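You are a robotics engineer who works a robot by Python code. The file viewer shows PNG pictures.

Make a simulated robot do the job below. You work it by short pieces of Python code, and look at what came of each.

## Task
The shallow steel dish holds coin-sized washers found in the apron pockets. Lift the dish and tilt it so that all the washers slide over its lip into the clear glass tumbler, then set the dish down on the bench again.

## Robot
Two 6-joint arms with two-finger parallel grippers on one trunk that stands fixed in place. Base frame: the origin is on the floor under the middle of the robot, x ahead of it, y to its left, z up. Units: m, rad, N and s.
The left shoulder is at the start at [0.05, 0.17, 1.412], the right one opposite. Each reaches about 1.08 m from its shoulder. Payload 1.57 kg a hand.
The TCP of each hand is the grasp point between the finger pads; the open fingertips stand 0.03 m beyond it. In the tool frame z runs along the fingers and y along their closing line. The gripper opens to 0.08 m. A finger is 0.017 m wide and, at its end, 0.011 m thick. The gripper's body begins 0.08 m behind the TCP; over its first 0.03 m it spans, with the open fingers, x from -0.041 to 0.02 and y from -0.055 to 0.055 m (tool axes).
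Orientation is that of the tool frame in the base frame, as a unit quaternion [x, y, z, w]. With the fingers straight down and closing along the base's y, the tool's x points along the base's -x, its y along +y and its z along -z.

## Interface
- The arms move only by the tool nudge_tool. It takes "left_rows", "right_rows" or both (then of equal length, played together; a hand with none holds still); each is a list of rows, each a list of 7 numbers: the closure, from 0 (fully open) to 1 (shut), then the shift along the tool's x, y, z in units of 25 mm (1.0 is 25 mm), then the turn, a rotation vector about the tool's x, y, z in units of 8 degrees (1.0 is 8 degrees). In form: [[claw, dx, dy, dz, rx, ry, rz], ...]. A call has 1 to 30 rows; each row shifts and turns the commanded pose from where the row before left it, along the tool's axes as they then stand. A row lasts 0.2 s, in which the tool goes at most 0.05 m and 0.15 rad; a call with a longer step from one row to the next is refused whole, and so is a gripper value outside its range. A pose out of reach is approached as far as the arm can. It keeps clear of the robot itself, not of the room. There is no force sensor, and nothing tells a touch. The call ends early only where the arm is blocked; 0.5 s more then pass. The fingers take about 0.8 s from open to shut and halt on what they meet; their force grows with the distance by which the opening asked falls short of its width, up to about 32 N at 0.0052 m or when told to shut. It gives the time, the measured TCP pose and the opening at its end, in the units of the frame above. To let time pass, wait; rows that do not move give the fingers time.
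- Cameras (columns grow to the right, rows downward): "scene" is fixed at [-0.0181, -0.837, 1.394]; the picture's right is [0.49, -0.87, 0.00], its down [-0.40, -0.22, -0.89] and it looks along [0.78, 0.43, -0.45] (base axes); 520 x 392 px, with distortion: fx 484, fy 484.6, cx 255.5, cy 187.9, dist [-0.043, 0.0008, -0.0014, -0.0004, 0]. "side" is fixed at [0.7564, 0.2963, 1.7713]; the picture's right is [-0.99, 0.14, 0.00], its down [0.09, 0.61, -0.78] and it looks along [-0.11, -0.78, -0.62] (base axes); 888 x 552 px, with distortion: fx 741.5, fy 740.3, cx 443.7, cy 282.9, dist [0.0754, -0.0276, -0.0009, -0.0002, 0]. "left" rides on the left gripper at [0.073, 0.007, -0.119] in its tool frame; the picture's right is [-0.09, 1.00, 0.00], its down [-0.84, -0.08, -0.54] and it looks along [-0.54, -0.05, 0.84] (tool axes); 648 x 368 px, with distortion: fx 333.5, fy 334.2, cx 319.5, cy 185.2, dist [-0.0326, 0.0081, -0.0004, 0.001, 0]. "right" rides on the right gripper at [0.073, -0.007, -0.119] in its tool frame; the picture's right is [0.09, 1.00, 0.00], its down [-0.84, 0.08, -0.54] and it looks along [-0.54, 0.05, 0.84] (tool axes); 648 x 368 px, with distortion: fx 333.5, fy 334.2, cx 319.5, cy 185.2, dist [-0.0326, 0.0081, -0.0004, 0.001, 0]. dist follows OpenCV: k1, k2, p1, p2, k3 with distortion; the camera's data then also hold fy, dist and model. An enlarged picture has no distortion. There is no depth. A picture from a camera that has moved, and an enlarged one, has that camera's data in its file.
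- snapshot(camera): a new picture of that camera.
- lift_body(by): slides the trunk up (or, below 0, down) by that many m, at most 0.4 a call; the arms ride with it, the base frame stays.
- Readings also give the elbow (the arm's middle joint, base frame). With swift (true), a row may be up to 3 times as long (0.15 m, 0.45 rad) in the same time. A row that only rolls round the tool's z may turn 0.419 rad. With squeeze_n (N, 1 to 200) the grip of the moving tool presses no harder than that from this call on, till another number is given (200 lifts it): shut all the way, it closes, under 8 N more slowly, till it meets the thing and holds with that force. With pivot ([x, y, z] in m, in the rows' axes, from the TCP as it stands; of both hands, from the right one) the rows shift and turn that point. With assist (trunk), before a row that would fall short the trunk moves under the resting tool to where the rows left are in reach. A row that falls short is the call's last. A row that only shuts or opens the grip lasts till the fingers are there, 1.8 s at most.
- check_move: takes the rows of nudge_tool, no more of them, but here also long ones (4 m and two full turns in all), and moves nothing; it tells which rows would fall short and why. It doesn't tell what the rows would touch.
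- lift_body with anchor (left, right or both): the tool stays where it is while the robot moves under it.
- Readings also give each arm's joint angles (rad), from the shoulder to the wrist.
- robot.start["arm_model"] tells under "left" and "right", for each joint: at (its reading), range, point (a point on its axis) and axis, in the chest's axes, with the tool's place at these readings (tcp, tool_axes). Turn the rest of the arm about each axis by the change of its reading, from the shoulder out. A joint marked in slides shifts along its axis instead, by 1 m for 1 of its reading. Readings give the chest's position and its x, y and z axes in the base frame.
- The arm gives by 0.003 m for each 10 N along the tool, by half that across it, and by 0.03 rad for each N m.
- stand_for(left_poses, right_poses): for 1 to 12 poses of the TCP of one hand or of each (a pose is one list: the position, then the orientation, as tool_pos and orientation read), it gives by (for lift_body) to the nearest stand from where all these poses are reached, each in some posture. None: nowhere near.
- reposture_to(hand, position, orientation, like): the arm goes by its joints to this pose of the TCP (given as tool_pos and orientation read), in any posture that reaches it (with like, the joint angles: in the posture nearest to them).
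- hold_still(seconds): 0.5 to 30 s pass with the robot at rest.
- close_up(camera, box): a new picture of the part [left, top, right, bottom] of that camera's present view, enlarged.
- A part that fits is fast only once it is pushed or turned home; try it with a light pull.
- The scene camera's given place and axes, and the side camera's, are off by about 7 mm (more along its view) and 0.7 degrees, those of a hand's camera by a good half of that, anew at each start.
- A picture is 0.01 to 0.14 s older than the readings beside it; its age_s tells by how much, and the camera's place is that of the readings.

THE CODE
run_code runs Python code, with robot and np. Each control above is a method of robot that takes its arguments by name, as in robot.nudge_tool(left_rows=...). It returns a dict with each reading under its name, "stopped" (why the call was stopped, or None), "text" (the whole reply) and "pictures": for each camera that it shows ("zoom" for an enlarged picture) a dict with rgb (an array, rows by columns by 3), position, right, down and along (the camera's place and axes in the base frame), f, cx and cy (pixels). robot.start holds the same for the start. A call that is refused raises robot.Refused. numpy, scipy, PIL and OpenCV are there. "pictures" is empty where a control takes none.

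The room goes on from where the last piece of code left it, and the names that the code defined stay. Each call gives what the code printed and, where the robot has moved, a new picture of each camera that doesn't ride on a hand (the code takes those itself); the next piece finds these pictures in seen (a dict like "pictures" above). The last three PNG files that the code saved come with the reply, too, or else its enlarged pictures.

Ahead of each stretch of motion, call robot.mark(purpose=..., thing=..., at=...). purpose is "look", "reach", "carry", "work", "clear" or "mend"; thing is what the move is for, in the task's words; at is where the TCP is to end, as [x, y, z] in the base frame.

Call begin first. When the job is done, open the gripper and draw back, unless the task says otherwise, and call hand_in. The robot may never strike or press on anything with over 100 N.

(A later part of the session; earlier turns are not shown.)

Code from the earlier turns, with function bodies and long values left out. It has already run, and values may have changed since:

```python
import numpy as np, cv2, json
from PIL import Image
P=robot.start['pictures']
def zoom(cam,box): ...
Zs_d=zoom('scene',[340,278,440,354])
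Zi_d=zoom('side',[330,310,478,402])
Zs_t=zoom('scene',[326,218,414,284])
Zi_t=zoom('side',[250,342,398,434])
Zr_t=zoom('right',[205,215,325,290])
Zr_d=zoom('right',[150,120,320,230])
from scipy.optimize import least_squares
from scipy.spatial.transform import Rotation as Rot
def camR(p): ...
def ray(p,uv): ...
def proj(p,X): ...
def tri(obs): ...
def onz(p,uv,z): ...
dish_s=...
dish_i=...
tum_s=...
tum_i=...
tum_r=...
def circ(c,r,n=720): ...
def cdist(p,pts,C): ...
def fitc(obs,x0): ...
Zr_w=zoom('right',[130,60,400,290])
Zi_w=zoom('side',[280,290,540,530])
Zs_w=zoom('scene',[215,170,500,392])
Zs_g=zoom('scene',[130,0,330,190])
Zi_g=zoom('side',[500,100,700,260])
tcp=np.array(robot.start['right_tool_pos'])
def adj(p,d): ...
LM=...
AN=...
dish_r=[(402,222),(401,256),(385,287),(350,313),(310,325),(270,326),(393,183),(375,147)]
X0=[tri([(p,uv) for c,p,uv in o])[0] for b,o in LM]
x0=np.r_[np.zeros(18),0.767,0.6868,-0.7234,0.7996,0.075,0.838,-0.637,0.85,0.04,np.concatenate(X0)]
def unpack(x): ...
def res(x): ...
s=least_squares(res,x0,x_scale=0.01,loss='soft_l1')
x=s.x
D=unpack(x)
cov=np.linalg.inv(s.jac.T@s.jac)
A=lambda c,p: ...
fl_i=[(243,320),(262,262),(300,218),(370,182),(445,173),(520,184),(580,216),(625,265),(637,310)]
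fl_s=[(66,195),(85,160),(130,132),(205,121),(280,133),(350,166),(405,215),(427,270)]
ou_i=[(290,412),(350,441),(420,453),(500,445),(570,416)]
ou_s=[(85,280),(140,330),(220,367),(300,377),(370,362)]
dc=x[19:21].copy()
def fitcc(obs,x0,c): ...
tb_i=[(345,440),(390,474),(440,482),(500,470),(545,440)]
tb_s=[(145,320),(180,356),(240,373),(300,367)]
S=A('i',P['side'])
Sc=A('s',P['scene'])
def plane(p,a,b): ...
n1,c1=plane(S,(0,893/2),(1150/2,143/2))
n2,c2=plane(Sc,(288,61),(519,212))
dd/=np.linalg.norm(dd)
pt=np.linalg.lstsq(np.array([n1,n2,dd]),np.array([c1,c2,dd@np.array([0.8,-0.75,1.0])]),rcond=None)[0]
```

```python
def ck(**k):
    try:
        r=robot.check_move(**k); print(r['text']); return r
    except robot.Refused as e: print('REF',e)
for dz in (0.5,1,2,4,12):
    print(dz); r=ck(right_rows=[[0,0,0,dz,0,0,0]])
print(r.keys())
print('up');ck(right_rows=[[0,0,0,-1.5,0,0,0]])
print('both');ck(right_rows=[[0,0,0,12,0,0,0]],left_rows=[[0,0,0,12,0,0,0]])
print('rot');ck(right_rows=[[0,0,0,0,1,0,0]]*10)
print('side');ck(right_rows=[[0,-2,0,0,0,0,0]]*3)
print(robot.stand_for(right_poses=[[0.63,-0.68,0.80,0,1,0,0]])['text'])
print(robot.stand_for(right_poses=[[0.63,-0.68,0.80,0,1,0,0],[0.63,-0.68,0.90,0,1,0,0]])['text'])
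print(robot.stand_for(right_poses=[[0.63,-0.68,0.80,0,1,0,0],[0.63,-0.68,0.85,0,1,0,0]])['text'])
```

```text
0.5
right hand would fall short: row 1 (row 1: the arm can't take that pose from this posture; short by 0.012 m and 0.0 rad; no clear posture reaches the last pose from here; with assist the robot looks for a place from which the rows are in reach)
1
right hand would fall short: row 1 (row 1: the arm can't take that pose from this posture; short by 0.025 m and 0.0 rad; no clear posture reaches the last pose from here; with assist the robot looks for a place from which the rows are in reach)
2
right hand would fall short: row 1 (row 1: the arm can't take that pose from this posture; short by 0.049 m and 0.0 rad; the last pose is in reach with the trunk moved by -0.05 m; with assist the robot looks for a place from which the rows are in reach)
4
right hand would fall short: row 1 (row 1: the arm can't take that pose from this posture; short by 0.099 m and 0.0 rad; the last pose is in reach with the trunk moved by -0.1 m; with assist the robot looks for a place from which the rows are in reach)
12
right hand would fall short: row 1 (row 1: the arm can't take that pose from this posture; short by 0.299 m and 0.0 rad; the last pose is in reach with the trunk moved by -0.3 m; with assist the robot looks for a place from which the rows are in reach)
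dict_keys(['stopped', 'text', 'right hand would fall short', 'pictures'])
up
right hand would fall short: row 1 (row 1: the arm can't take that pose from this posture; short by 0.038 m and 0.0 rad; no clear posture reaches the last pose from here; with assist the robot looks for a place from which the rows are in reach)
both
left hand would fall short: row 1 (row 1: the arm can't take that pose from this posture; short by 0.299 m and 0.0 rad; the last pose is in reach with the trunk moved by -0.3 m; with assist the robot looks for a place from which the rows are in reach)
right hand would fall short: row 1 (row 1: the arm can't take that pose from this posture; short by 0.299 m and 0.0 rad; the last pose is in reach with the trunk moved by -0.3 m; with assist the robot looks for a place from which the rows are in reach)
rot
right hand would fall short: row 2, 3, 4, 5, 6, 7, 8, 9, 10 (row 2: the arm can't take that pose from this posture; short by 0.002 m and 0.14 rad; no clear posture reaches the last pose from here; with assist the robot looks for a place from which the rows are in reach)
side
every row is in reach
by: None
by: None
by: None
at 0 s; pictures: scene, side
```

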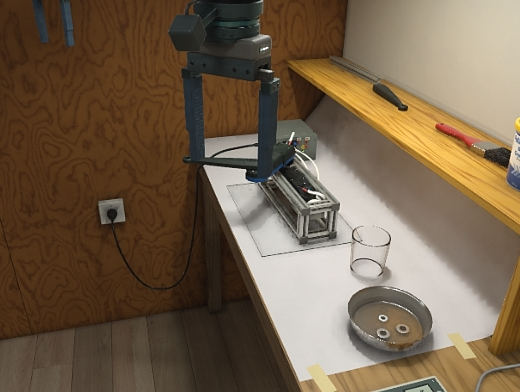

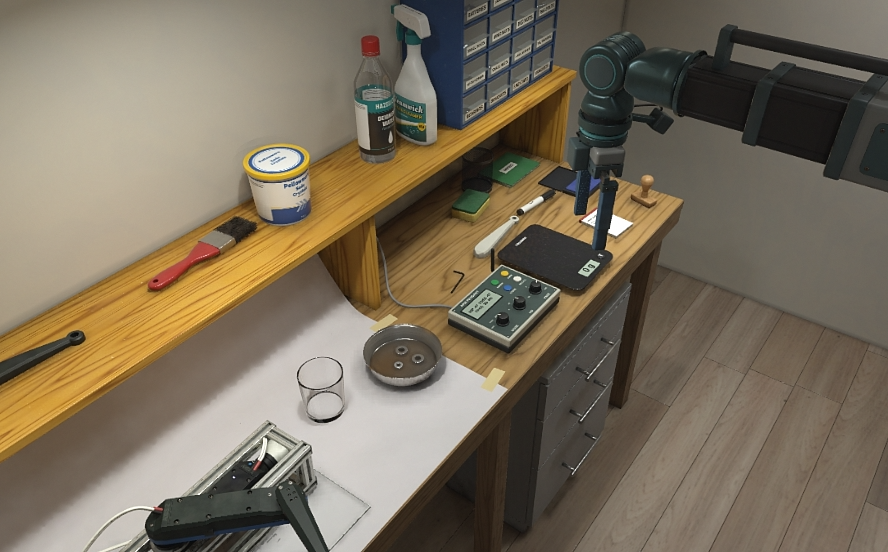

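```python
def overlay(p,curves,scale=2,crop=None):
    im=cv2.resize(p['rgb'],None,fx=scale,fy=scale,interpolation=cv2.INTER_CUBIC).copy()
    for C,col in curves:
        for q in proj(p,C):
            if np.all(np.abs(q)<1e4): cv2.circle(im,(int(round((q[0]+.5)*scale-.5)),int(round((q[1]+.5)*scale-.5))),1,col,-1)
    if crop: im=im[crop[1]*scale:crop[3]*scale,crop[0]*scale:crop[2]*scale]
    return im
cur=[(circ([*dc,0.8026],0.0746,90),(255,0,0)),(circ([*dc,0.773],0.0640,90),(0,255,0))]
Image.fromarray(overlay(A('s',Zs_d),cur,3)).save('a.png')
Image.fromarray(overlay(A('i',Zi_d),cur,3,(180,60,700,490))).save('b.png')
U=np.array([.7071,.7071,0]);W=np.array([.7071,-.7071,0]);Z=np.array([0,0,1.])
def uw(X): X=np.array(X);return np.array([X@U,X@W,X[2]])
def sres(x):
    L=np.array([U*t+W*x[0]+Z*x[1] for t in np.linspace(-1,1.2,50)])
    return np.r_[cdist(S,[(0,893/2),(750/2,398/2),(1150/2,143/2)],L[:36]),cdist(Sc,[(864/3,183/3),(1559/3,664/3)],L[16:])]
s=least_squares(sres,[1.11,1.03]);print('shelf w,z',s.x,s.fun)
print('leg tip',uw(tri([(Sc,(560/3,478/3)),(A('r',P['left']),(18/2,207/2))])[0]))
print('knee',uw(tri([(Sc,(770/3,500/3)),(S,(585/2,985/2))])[0]))
```

```text
shelf w,z [1.1703 0.9985] [-1.4945  2.2306 -1.8053 -0.0785  0.9291]
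leg tip [0.4338 0.7119 0.9354]
knee [0.3705 0.8595 0.9242]
at 0 s; pictures: a.png, b.png
```

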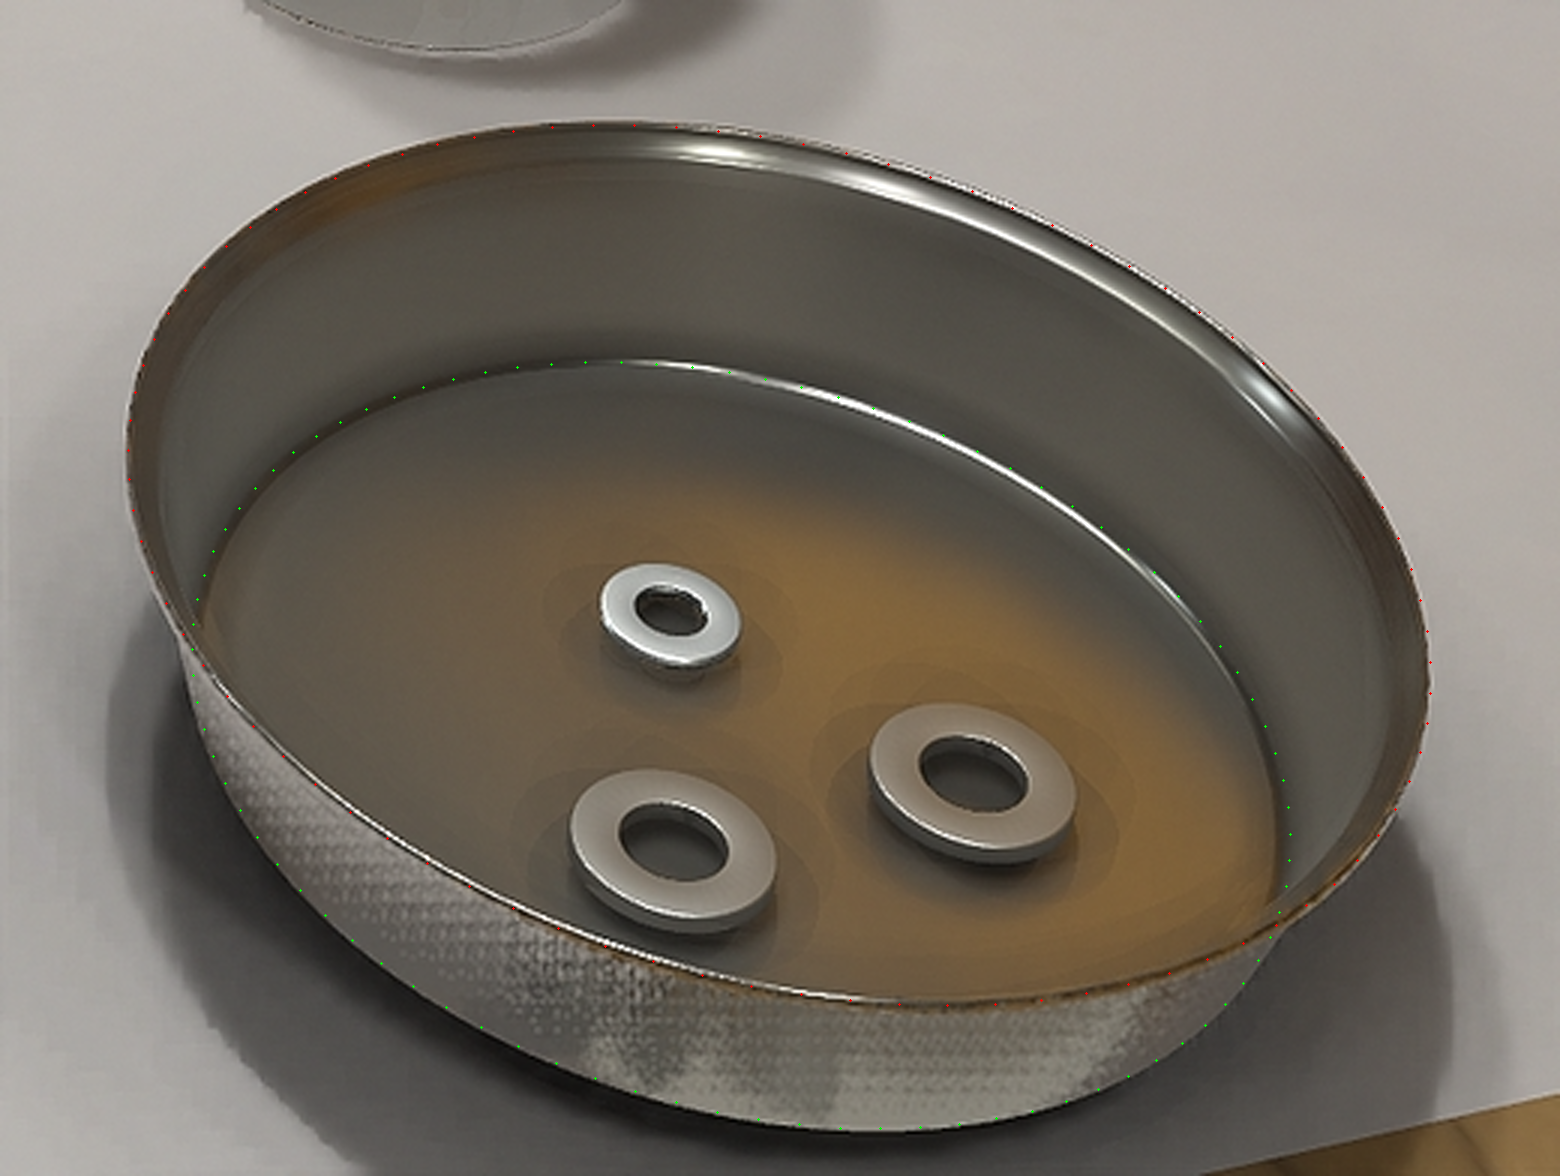

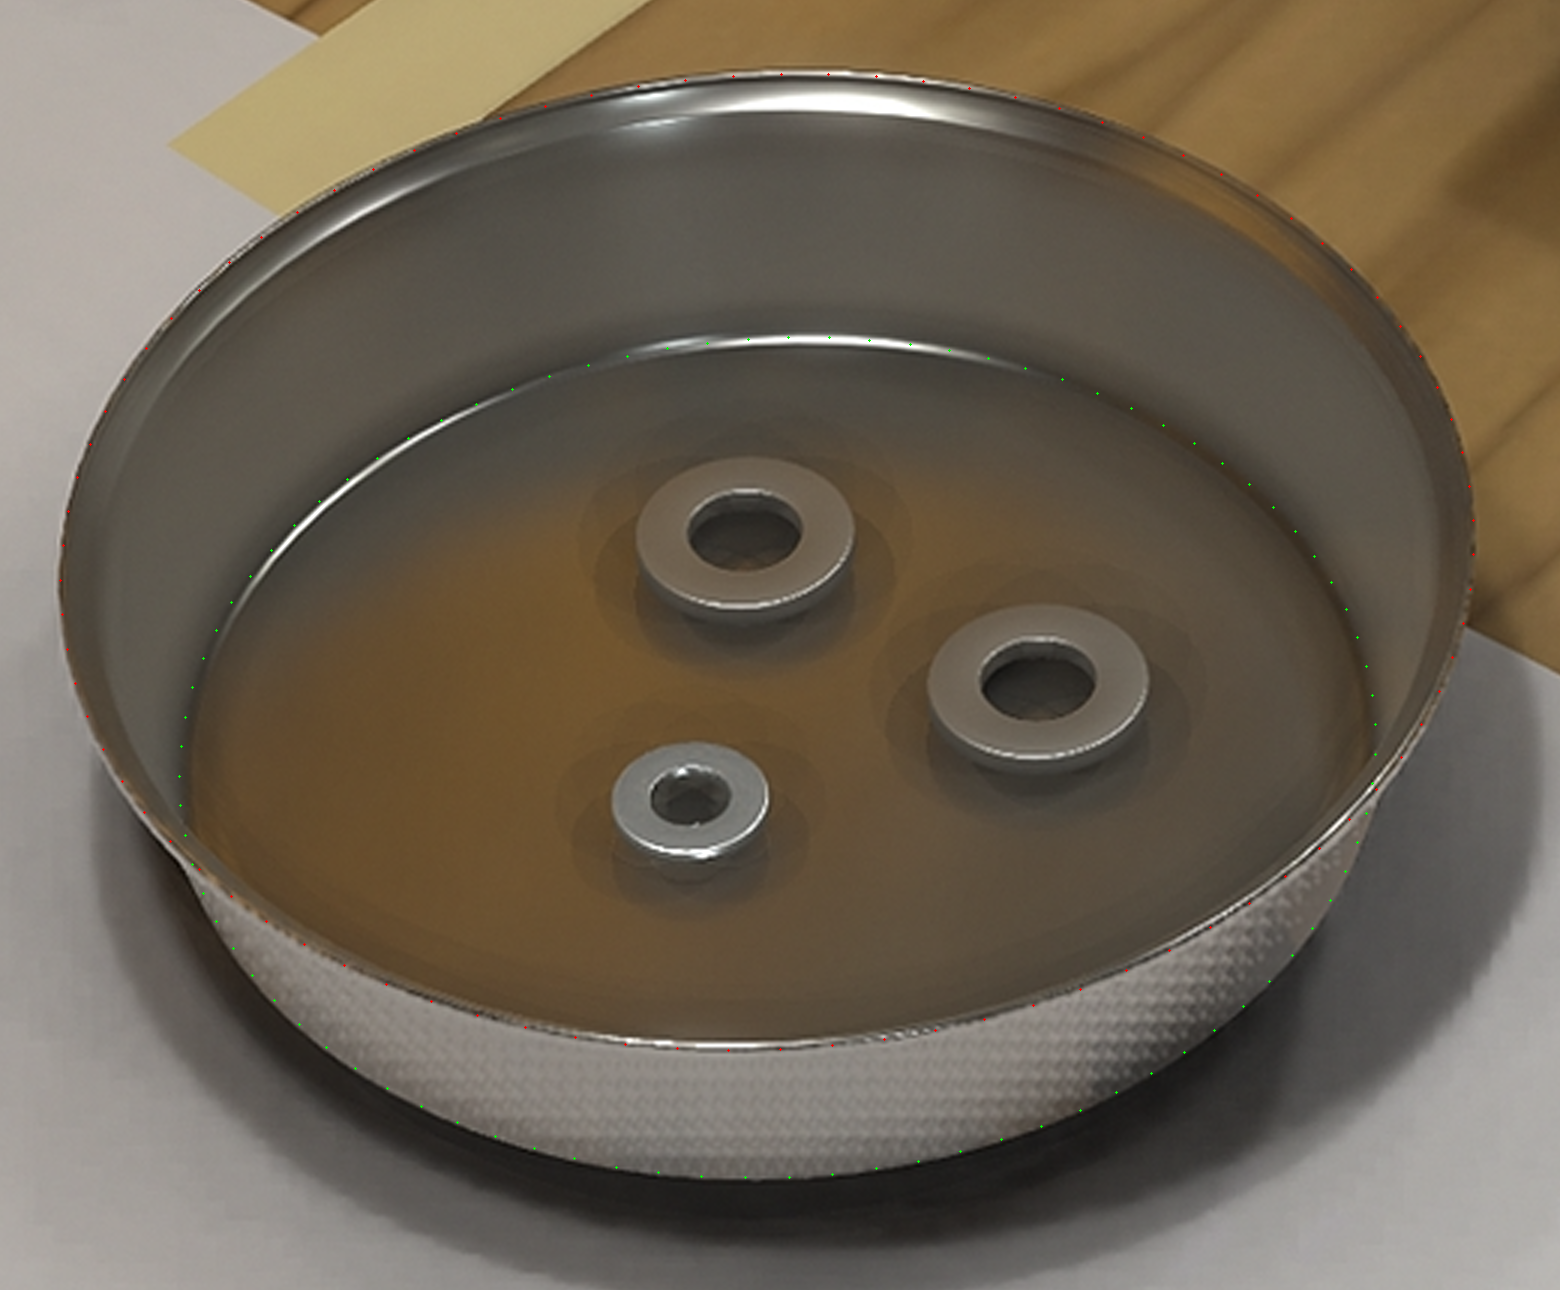

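```python
k_i=[(a/3+180,b/3+60) for a,b in [(95,640),(125,480),(215,330),(330,235),(480,155),(640,122),(800,112),(960,125),(1100,165),(1250,255),(1380,400),(1435,570)]]
k_s=[(a/3,b/3) for a,b in [(160,500),(185,360),(290,240),(450,175),(620,155),(750,165),(900,200),(1100,290),(1250,410),(1370,580),(1397,700),(1370,820)]]
print('kink',fitcc([(A('s',Zs_d),k_s),(A('i',Zi_d),k_i)],[0.798,0.071],dc))
Zi_sh=zoom('side',[200,150,460,330])
Zs_sh=zoom('scene',[380,110,520,370])
Zi_leg=zoom('side',[130,400,390,552])
```

```text
kink (array([0.7998, 0.0712]), np.float64(0.6416547399536432))
side [200, 150, 460, 330] (549, 888, 3) 2264.4 788.2 405.3
scene [380, 110, 520, 370] (392, 520, 3) 715.8 107.0 116.3
side [130, 400, 390, 552] (549, 888, 3) 2570.1 1072.3 -389.2
at 0 s; pictures: 028_zoom.png, 029_zoom.png, 030_zoom.png
```

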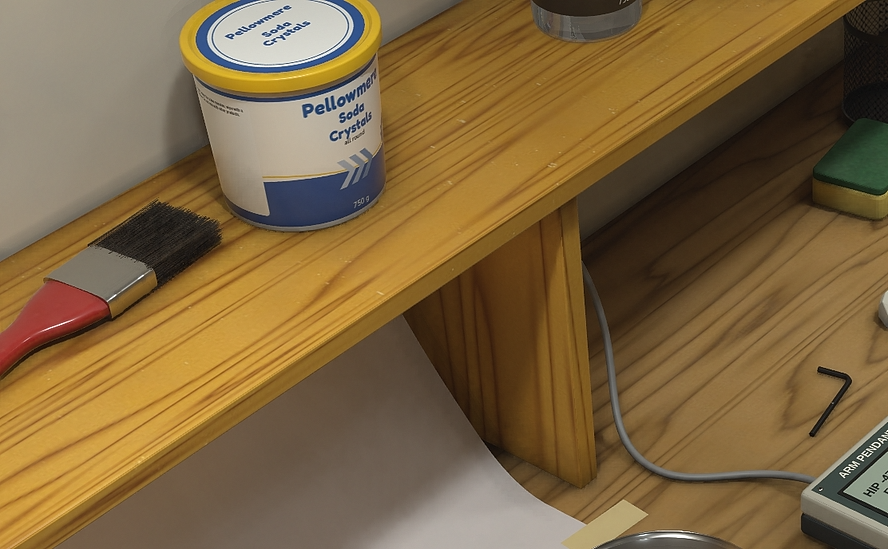

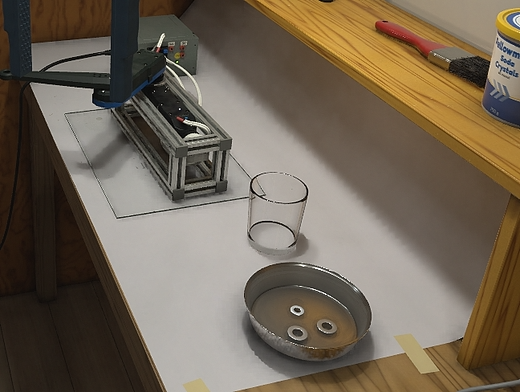

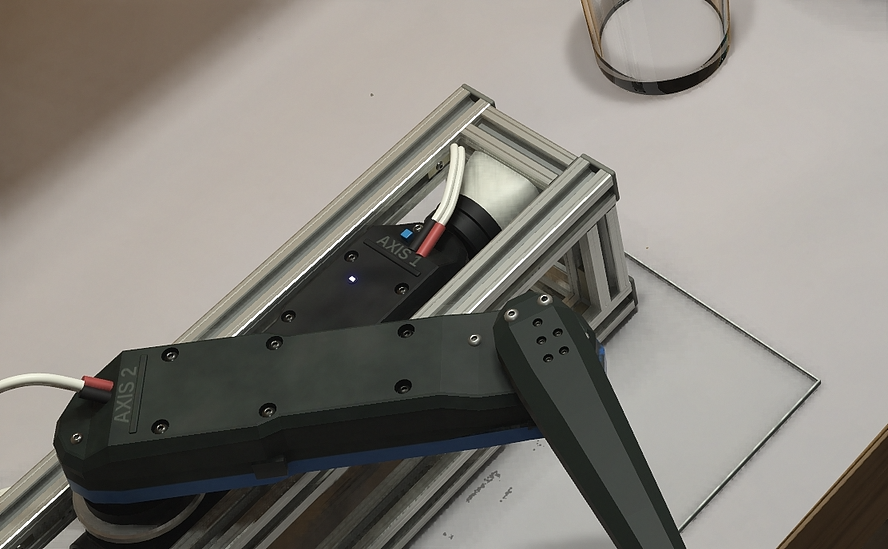

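```python
Ish=A('i',Zi_sh);Ssh=A('s',Zs_sh)
print('brush hole',uw(tri([(Ssh,(382,24)),(S,(311/2,561/2))])[0]))
print('ferrule',uw(tri([(Ssh,(434,66)),(Ish,(111,319))])[0]))
print('file ring',uw(tri([(Sc,(1209/3,322/3)),(S,(153/2,672/2))])[0]))
print('post foot',uw(onz(Ish,(583,489),0.762)),uw(onz(Ssh,(466,370),0.762)))
def sres(x):
    L=np.array([U*t+W*x[0]+Z*x[1] for t in np.linspace(-0.5,0.6,50)])
    return np.r_[cdist(Ish,[(50,547),(402,316),(578,197),(846,15)],L),cdist(Ssh,[(244,0),(400,115),(508,197)],L)]
s=least_squares(sres,[1.13,1.0]);print('shelf lower edge w,z',s.x,s.fun)
for z in (0.99,1.0,1.01,1.02,1.03): print(z,uw(onz(Ish,(402,316),z)),uw(onz(Ssh,(400,115),z)), uw(onz(Ish,(402,290),z)),uw(onz(Ssh,(400,100),z)))
```

```text
brush hole [0.2621 1.2553 1.032 ]
ferrule [0.1383 1.2537 1.0143]
file ring [0.407  1.2468 1.0266]
post foot [-0.1251  1.1466  0.762 ] [-0.141   1.1467  0.762 ]
shelf lower edge w,z [1.1551 0.9859] [ 3.2808 -1.8962 -1.5823 -0.4448  2.2631  0.8714 -2.0216]
0.99 [0.0148 1.1492 0.99  ] [0.0627 1.1512 0.99  ] [-0.0043  1.1677  0.99  ] [0.0996 1.1776 0.99  ]
1.0 [0.0241 1.1387 1.    ] [0.0464 1.1372 1.    ] [0.0052 1.1569 1.    ] [0.0824 1.163  1.    ]
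1.01 [0.0334 1.1281 1.01  ] [0.0301 1.1233 1.01  ] [0.0148 1.1462 1.01  ] [0.0653 1.1484 1.01  ]
1.02 [0.0427 1.1176 1.02  ] [0.0139 1.1093 1.02  ] [0.0244 1.1354 1.02  ] [0.0481 1.1338 1.02  ]
1.03 [0.0521 1.1071 1.03  ] [-0.0024  1.0953  1.03  ] [0.0339 1.1247 1.03  ] [0.0309 1.1191 1.03  ]
at 0 s; pictures: none, as the robot has not moved
```

```python
U=np.array([1,1,0])/2**.5;W=np.array([1,-1,0])/2**.5
rad=np.radians
DC=np.array([*dc,0.8026]); TC=np.array([x[23],x[24],0.8524]); BZ=0.7616
def dishR(gam,th):   # columns d,t,n ; gam yaws the pour direction from +u toward the robot
    d=np.cos(gam)*U-np.sin(gam)*W; t=np.cross(Z,d)
    return Rot.from_rotvec(t*th).as_matrix()@np.c_[d,t,Z]
al,be=rad(20),rad(40)
z0=np.array([np.sin(al),0,-np.cos(al)]);yy=np.array([np.cos(al),0,np.sin(al)]);tt=np.array([0,1.,0])
Rg=np.c_[np.cos(be)*tt+np.sin(be)*z0,yy,np.cos(be)*z0-np.sin(be)*tt]   # tool in dish frame
low=np.array([-0.0642,-0.003,0.7795-0.8026])      # lowest pad corner, on the mid-plane
pg=low-Rg@np.array([0.0085,0,0.03])
print('tcp in dish',pg,'wrist',pg-0.22*Rg[:,2],np.linalg.det(Rg))
Rd0=dishR(0,0); Pg=DC+Rd0@pg; RG=Rd0@Rg
print('grasp',Pg,Rot.from_matrix(RG).as_quat(),'wrist',Pg-0.22*RG[:,2])
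def boxpts(lo,hi,n=5): return np.array(np.meshgrid(*[np.linspace(a,b,n) for a,b in zip(lo,hi)])).reshape(3,-1).T
def handpts(g):
    return np.r_[boxpts([-.0085,g,-.08],[.0085,g+.011,.03]),boxpts([-.0085,-g-.011,-.08],[.0085,-g,.03]),boxpts([-.041,-.055,-.11],[.02,.055,-.08]),boxpts([-.045,-.05,-.27],[.045,.05,-.11]),boxpts([.05,-.032,-.15],[.105,.018,-.10])]
prof=[(0.0746,0),(0.072,-0.003),(0.0695,-0.012),(0.067,-0.021),(0.0645,-0.0296),(0.055,-0.041)]
dishpts=np.concatenate([circ([0,0,z_],r_,120) for r_,z_ in prof])
BOX={'shelf':([-1,1.135,.985],[1.2,1.4,1.025]),'post':([-.15,1.143,.76],[-.12,1.4,1.]),'frame':([.255,.93,.76],[.6,1.04,.86]),'leg':([.34,.69,.86],[.6,1.0,.945]),'pend':([-.39,.845,.76],[-.175,1.005,.825]),'bench':([-1,.7985,.7],[1.1,1.4,BZ])}
def clear(pts):
    q=np.c_[pts@U,pts@W,pts[:,2]];o={}
    for k,(lo,hi) in BOX.items(): o[k]=round(float(np.linalg.norm(np.maximum(np.maximum(lo-q,q-hi),0),axis=1).min()),3)
    r=np.hypot(*(pts[:,:2]-TC[:2]).T); o['tumb']=round(float(np.hypot(np.maximum(np.abs(r-.0388)-.0013,0),np.maximum(pts[:,2]-TC[2],0)).min()),3)
    return o
SH=np.array([0.0505,-0.1696])
def ikq(p,R):
    wp=p-0.22*R[:,2]; v=wp[:2]-SH; L=np.linalg.norm(v); a=np.r_[v/L,0]; l=np.cross(Z,a)
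    f=R[:,2]; q6=-np.arccos(f@a); q5=np.arctan2(f@l,-f[2])
    return round(L,3),round(q5,2),round(q6,2)
print('open at grasp',clear(Pg+handpts(.018)@RG.T),ikq(Pg,RG))
sm=lambda s: (lambda s:s*s*(3-2*s))(np.clip(s,0,1))
GAM=rad(30)
def pose_for(gam,th,lipxy,Zw,pg,Rg):
    Rd=dishR(gam,th); R=Rd@Rg; lip=Rd@np.array([0.0746,0,0]); wr=Rd@pg-0.22*R[:,2]
    c=np.r_[np.array(lipxy)-lip[:2],Zw-wr[2]]
    return c+Rd@pg,R,c,Rd
lip0=(DC+0.0746*U)[:2]; lip1=(TC-0.014*dishR(GAM,0)[:,0])[:2]
for s_ in np.linspace(0,1,11):
    th=rad(76)*sm(s_); k=sm(s_); kk=sm(s_/0.7)
    l=lip0+((lip1-lip0)@U[:2])*U[:2]*kk+((lip1-lip0)@W[:2])*W[:2]*k
    p,R,c,Rd=pose_for(GAM*k,th,l,1.14,pg,Rg)
    print(round(np.degrees(th)),ikq(p,R),clear(np.r_[p+handpts(.002)@R.T,c+dishpts@Rd.T]))
for th in (76,86,93,99,105,111):
    p,R,c,Rd=pose_for(GAM,rad(th),lip1,1.14,pg,Rg); dz=TC[2]+0.002-(c+Rd[:,0]*.0746)[2]
    print(th,round(1.14+dz,3),ikq(p,R),clear(np.r_[p+handpts(.002)@R.T,c+dishpts@Rd.T]+Z*dz))
```

```text
tcp in dish [-0.0739  0.0098  0.0036] wrist [-0.1316  0.1512  0.162 ] 0.9999999999999999
grasp [ 0.6244 -0.7725  0.8062] [0.409  0.8322 0.0219 0.3736] wrist [ 0.4836 -0.7133  0.9646]
open at grasp {'shelf': 0.184, 'post': 0.129, 'frame': 0.323, 'leg': 0.41, 'pend': 0.008, 'bench': 0.008, 'tumb': 0.17} (np.float64(0.695), np.float64(0.43), np.float64(-0.92))
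0 (np.float64(0.695), np.float64(0.43), np.float64(-0.92)) {'shelf': 0.063, 'post': 0.096, 'frame': 0.238, 'leg': 0.298, 'pend': 0.143, 'bench': 0.175, 'tumb': 0.116}
2 (np.float64(0.699), np.float64(0.4), np.float64(-0.91)) {'shelf': 0.061, 'post': 0.096, 'frame': 0.233, 'leg': 0.293, 'pend': 0.143, 'bench': 0.169, 'tumb': 0.109}
8 (np.float64(0.708), np.float64(0.3), np.float64(-0.9)) {'shelf': 0.058, 'post': 0.098, 'frame': 0.215, 'leg': 0.28, 'pend': 0.145, 'bench': 0.152, 'tumb': 0.09}
16 (np.float64(0.72), np.float64(0.16), np.float64(-0.89)) {'shelf': 0.055, 'post': 0.105, 'frame': 0.19, 'leg': 0.264, 'pend': 0.152, 'bench': 0.131, 'tumb': 0.064}
27 (np.float64(0.733), np.float64(-0.01), np.float64(-0.86)) {'shelf': 0.049, 'post': 0.112, 'frame': 0.166, 'leg': 0.246, 'pend': 0.168, 'bench': 0.113, 'tumb': 0.039}
38 (np.float64(0.744), np.float64(-0.2), np.float64(-0.84)) {'shelf': 0.04, 'post': 0.127, 'frame': 0.145, 'leg': 0.231, 'pend': 0.191, 'bench': 0.104, 'tumb': 0.02}
49 (np.float64(0.751), np.float64(-0.39), np.float64(-0.81)) {'shelf': 0.027, 'post': 0.147, 'frame': 0.131, 'leg': 0.219, 'pend': 0.215, 'bench': 0.105, 'tumb': 0.014}
60 (np.float64(0.752), np.float64(-0.57), np.float64(-0.77)) {'shelf': 0.017, 'post': 0.166, 'frame': 0.125, 'leg': 0.215, 'pend': 0.234, 'bench': 0.112, 'tumb': 0.022}
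68 (np.float64(0.749), np.float64(-0.71), np.float64(-0.74)) {'shelf': 0.012, 'post': 0.179, 'frame': 0.126, 'leg': 0.209, 'pend': 0.247, 'bench': 0.125, 'tumb': 0.034}
74 (np.float64(0.746), np.float64(-0.81), np.float64(-0.71)) {'shelf': 0.008, 'post': 0.188, 'frame': 0.128, 'leg': 0.2, 'pend': 0.256, 'bench': 0.135, 'tumb': 0.046}
76 (np.float64(0.744), np.float64(-0.85), np.float64(-0.7)) {'shelf': 0.007, 'post': 0.191, 'frame': 0.13, 'leg': 0.197, 'pend': 0.26, 'bench': 0.139, 'tumb': 0.051}
76 1.094 (np.float64(0.744), np.float64(-0.85), np.float64(-0.7)) {'shelf': 0.025, 'post': 0.191, 'frame': 0.12, 'leg': 0.175, 'pend': 0.242, 'bench': 0.093, 'tumb': 0.004}
86 1.071 (np.float64(0.737), np.float64(-1.08), np.float64(-0.73)) {'shelf': 0.03, 'post': 0.211, 'frame': 0.118, 'leg': 0.139, 'pend': 0.251, 'bench': 0.093, 'tumb': 0.008}
93 1.052 (np.float64(0.733), np.float64(-1.24), np.float64(-0.75)) {'shelf': 0.033, 'post': 0.221, 'frame': 0.116, 'leg': 0.106, 'pend': 0.257, 'bench': 0.093, 'tumb': 0.009}
99 1.033 (np.float64(0.731), np.float64(-1.36), np.float64(-0.78)) {'shelf': 0.037, 'post': 0.224, 'frame': 0.11, 'leg': 0.076, 'pend': 0.262, 'bench': 0.093, 'tumb': 0.009}
105 1.012 (np.float64(0.73), np.float64(-1.48), np.float64(-0.8)) {'shelf': 0.042, 'post': 0.227, 'frame': 0.093, 'leg': 0.05, 'pend': 0.267, 'bench': 0.093, 'tumb': 0.009}
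111 0.989 (np.float64(0.729), np.float64(-1.59), np.float64(-0.82)) {'shelf': 0.047, 'post': 0.231, 'frame': 0.076, 'leg': 0.036, 'pend': 0.272, 'bench': 0.093, 'tumb': 0.009}
at 0 s; pictures: none, as the robot has not moved
```

```python
Iw=A('i',Zi_w);Rw=A('r',Zr_w)
for nm,o in (('corner back',[(Iw,(531,48)),(Rw,(143,107))]),('corner front',[(Iw,(668,110)),(Rw,(238,10))]),('knob',[(Iw,(656,60)),(Rw,(168,14))])):
    X,e=tri(o);print(nm,uw(X),e)
BOX['pend']=([-.39,.845,.76],[-.175,1.005,.805]);BOX['knob']=([-.39,.86,.76],[-.20,.91,.822])
print('open at grasp',clear(Pg+handpts(.018)@RG.T))
GAM=rad(25)
lip1=(TC-0.014*dishR(GAM,0)[:,0])[:2]
lipA=lip1-0.012*W[:2]
for s_ in np.linspace(0,1,11):
    k=sm(s_); th=rad(74)*k; kk=sm(s_/0.85)
    l=lip0+((lipA-lip0)@U[:2])*U[:2]*kk+((lipA-lip0)@W[:2])*W[:2]*k
    p,R,c,Rd=pose_for(GAM*k,th,l,1.138,pg,Rg)
    print(round(np.degrees(th)),clear(np.r_[p+handpts(.002)@R.T,c+dishpts@Rd.T]))
for th in (76,86,93,99,105,111):
    p,R,c,Rd=pose_for(GAM,rad(th),lip1,1.14,pg,Rg); dz=TC[2]+0.002-(c+Rd[:,0]*.0746)[2]
    print(th,round(1.14+dz,3),clear(np.r_[p+handpts(.002)@R.T,c+dishpts@Rd.T]+Z*dz))
```

```text
corner back [-0.1738  0.9944  0.8023] [0.0017, 0.0017]
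corner front [-0.1736  0.8485  0.8062] [0.0052, 0.0052]
knob [-0.2119  0.8906  0.8163] [0.0006, 0.0006]
open at grasp {'shelf': 0.184, 'post': 0.129, 'frame': 0.323, 'leg': 0.41, 'pend': 0.028, 'bench': 0.008, 'knob': 0.031, 'tumb': 0.17}
0 {'shelf': 0.064, 'post': 0.096, 'frame': 0.238, 'leg': 0.298, 'pend': 0.158, 'bench': 0.173, 'knob': 0.168, 'tumb': 0.115}
2 {'shelf': 0.062, 'post': 0.096, 'frame': 0.233, 'leg': 0.294, 'pend': 0.156, 'bench': 0.167, 'knob': 0.168, 'tumb': 0.109}
8 {'shelf': 0.061, 'post': 0.097, 'frame': 0.219, 'leg': 0.285, 'pend': 0.155, 'bench': 0.15, 'knob': 0.168, 'tumb': 0.093}
16 {'shelf': 0.059, 'post': 0.101, 'frame': 0.199, 'leg': 0.273, 'pend': 0.158, 'bench': 0.13, 'knob': 0.174, 'tumb': 0.07}
26 {'shelf': 0.056, 'post': 0.11, 'frame': 0.178, 'leg': 0.259, 'pend': 0.169, 'bench': 0.112, 'knob': 0.188, 'tumb': 0.048}
37 {'shelf': 0.049, 'post': 0.12, 'frame': 0.16, 'leg': 0.245, 'pend': 0.188, 'bench': 0.102, 'knob': 0.211, 'tumb': 0.029}
48 {'shelf': 0.038, 'post': 0.14, 'frame': 0.144, 'leg': 0.231, 'pend': 0.212, 'bench': 0.102, 'knob': 0.242, 'tumb': 0.018}
58 {'shelf': 0.029, 'post': 0.162, 'frame': 0.132, 'leg': 0.221, 'pend': 0.235, 'bench': 0.109, 'knob': 0.266, 'tumb': 0.019}
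66 {'shelf': 0.024, 'post': 0.179, 'frame': 0.127, 'leg': 0.209, 'pend': 0.252, 'bench': 0.12, 'knob': 0.283, 'tumb': 0.029}
72 {'shelf': 0.023, 'post': 0.189, 'frame': 0.127, 'leg': 0.199, 'pend': 0.261, 'bench': 0.13, 'knob': 0.293, 'tumb': 0.04}
74 {'shelf': 0.021, 'post': 0.193, 'frame': 0.128, 'leg': 0.196, 'pend': 0.264, 'bench': 0.134, 'knob': 0.297, 'tumb': 0.044}
76 1.094 {'shelf': 0.025, 'post': 0.192, 'frame': 0.124, 'leg': 0.169, 'pend': 0.249, 'bench': 0.093, 'knob': 0.289, 'tumb': 0.004}
86 1.071 {'shelf': 0.031, 'post': 0.213, 'frame': 0.122, 'leg': 0.128, 'pend': 0.258, 'bench': 0.093, 'knob': 0.298, 'tumb': 0.008}
93 1.052 {'shelf': 0.034, 'post': 0.223, 'frame': 0.12, 'leg': 0.093, 'pend': 0.264, 'bench': 0.093, 'knob': 0.303, 'tumb': 0.009}
99 1.033 {'shelf': 0.037, 'post': 0.225, 'frame': 0.108, 'leg': 0.062, 'pend': 0.269, 'bench': 0.093, 'knob': 0.308, 'tumb': 0.009}
105 1.012 {'shelf': 0.041, 'post': 0.228, 'frame': 0.092, 'leg': 0.032, 'pend': 0.274, 'bench': 0.093, 'knob': 0.312, 'tumb': 0.009}
111 0.989 {'shelf': 0.045, 'post': 0.232, 'frame': 0.075, 'leg': 0.013, 'pend': 0.279, 'bench': 0.093, 'knob': 0.316, 'tumb': 0.009}
at 0 s; pictures: none, as the robot has not moved
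```

```python
from scipy.spatial.transform import Slerp
def cur(r): return np.array(r['right_tool_pos']),Rot.from_quat(r['right_orientation']).as_matrix()
def rows_from(p0,R0,poses,claws):
    rows=[];p,R=p0,R0
    for (q,S_),c in zip(poses,claws):
        rows.append([float(c),*(R.T@(q-p)/0.025).tolist(),*(Rot.from_matrix(R.T@S_).as_rotvec()/rad(8)).tolist()]);p,R=q,S_
    return rows
def show(r):
    p,R=cur(r);print('stopped',r['stopped'],'t',r['time'],'tcp',p,'wrist',p-0.22*R[:,2],'open',r['right_gripper_width'],'q',r['right_joint angles'],'chest',r['chest position'])
robot.mark(purpose='reach',thing='steel dish',at=Pg.tolist())
r=robot.lift_body(by=-0.355); show(r)
p0,R0=cur(r); w0=p0-0.22*R0[:,2]
w1=np.r_[(Pg-0.22*RG[:,2])[:2],w0[2]]
sl=Slerp([0,1],Rot.from_matrix([R0,RG])); N=14; poses=[];claws=[]
for i in range(1,N+1):
    k=sm(i/N); R=sl(k).as_matrix(); poses.append((w0+(w1-w0)*k+0.22*R[:,2],R)); claws.append(0.55*sm(i/(N-3)))
print([min(clear(p+handpts(.04*(1-c))@R.T).values()) for (p,R),c in zip(poses,claws)])
rows=rows_from(p0,R0,poses,claws)
c=robot.check_move(right_rows=rows); print(c['text'])
if 'every row' in c['text']:
    r=robot.nudge_tool(right_rows=rows); show(r); print(r['text'])
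    print('err',cur(r)[0]-poses[-1][0],np.degrees(Rot.from_matrix(cur(r)[1]@RG.T).as_rotvec()))
    H=robot.snapshot(camera='right')['pictures']['right']
    Image.fromarray(overlay(H,[(circ(DC,0.0746,120),(255,0,0)),(circ([*dc,0.773],0.0635,120),(0,255,0)),(circ(TC,0.04,60),(0,0,255))],2)).save('h.png')
```

```text
stopped None t 4.4 tcp [ 0.4133 -0.5623  0.8348] wrist [ 0.4142 -0.5627  1.0548] open 0.0798 q [0.824, 0.0, 0.072, 0.065, 0.0, -1.573, -0.824] chest [0.002, -0.0006, 1.056]
[0.077, 0.069, 0.058, 0.049, 0.046, 0.05, 0.055, 0.062, 0.07, 0.073, 0.074, 0.075, 0.076, 0.076]
every row is in reach
stopped None t 8.0 tcp [ 0.6257 -0.7741  0.8975] wrist [ 0.4846 -0.7145  1.0554] open 0.0358 q [0.897, 0.0, 0.15, 0.143, 0.435, -0.911, -0.138] chest [0.0022, -0.0009, 1.0556]
time: 8.0
left_tool_pos: [0.7927, 0.1701, 0.8343]
left_orientation: [0.0, 1.0, 0.001, -0.001]
left_gripper_width: 0.0801
left_joint angles: [0.0, 0.0, 0.145, 0.197, 0.0, -1.571, 0.0]
left_elbow: [0.6888, 0.1697, 1.0569]
right_tool_pos: [0.6257, -0.7741, 0.8975]
right_orientation: [0.408, 0.832, 0.021, 0.375]
right_gripper_width: 0.0358
right_joint angles: [0.897, 0.0, 0.15, 0.143, 0.435, -0.911, -0.138]
right_elbow: [0.42, -0.6327, 1.0544]
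right joints allow a turn about the tool's z of: [3.142, -2.793]
trunk travel left (down, up): [-0.562, 0.408]
chest position: [0.0022, -0.0009, 1.0556]
chest axes: [[1.0, 0.0, -0.0014], [0.0, 1.0, 0.0008], [0.0014, -0.0008, 1.0]]
err [ 0.0013 -0.0016  0.0011] [-0.1888 -0.1035  0.0448]
at 8 s; pictures: scene, side, h.png
```

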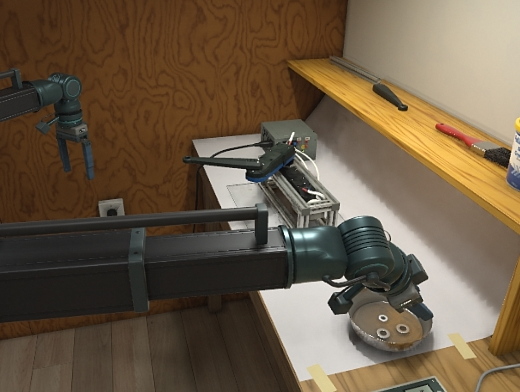

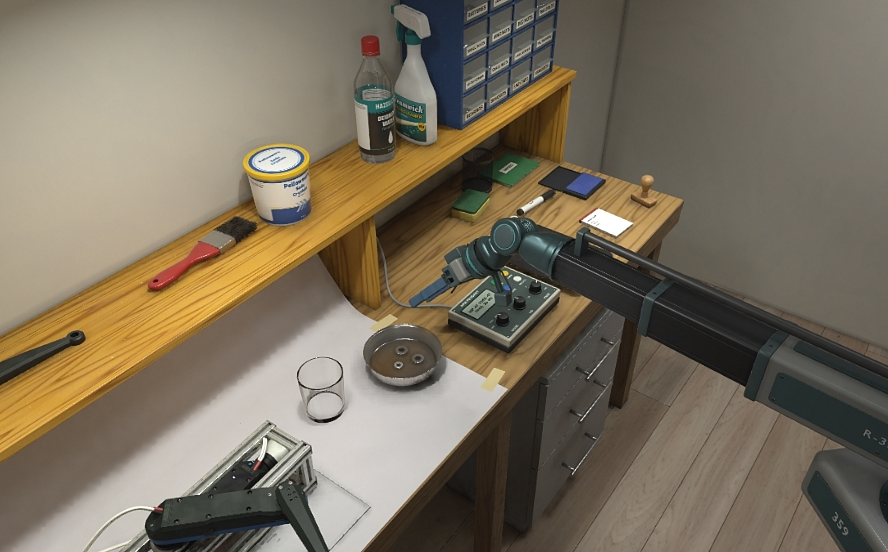

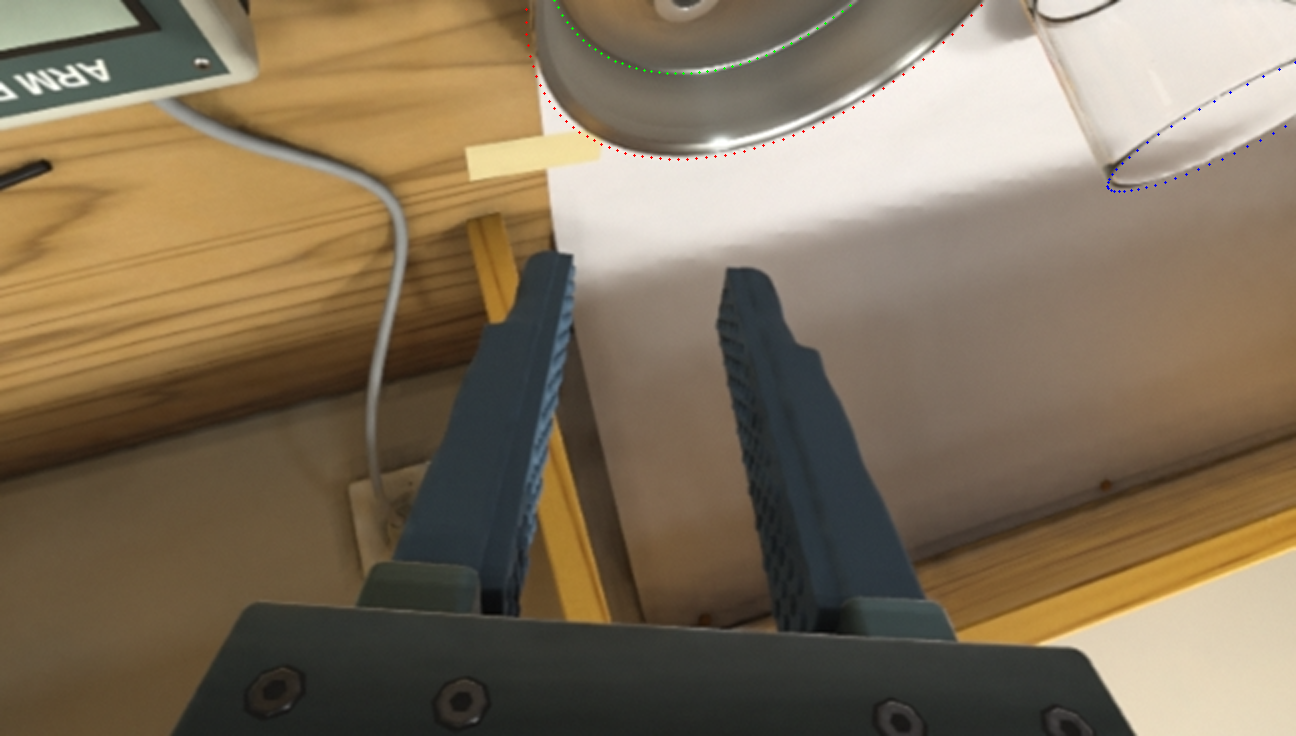

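```python
p,R=cur(r); g=r['right_gripper_width']/2
def tipc(p,R,g): 
    o=[]
    for s_ in (-1,1):
        for a in np.linspace(-.0085,.0085,6):
            for b in (g,g+.011): o.append(p+R@[a,s_*b,.03])
        for z_ in np.linspace(-.03,.03,12):
            for a in (-.0085,.0085): o.append(p+R@[a,s_*g,z_])
    return np.array(o)
Zi2=zoom('side',[360,260,508,352]); Image.fromarray(overlay(A('i',Zi2),[(tipc(p,R,g),(255,0,0))],2)).save('a.png')
Zr2=zoom('right',[220,0,440,190]); Image.fromarray(overlay(Zr2,[(tipc(p,R,g),(255,0,0)),(circ(DC,0.0746,120),(255,0,0))],2)).save('b.png')
```

```text
side [360, 260, 508, 352] (549, 888, 3) 4422.4 501.6 136.6
right [220, 0, 440, 190] (372, 648, 3) 646.9 303.6 362.7
at 8 s; pictures: a.png, b.png
```

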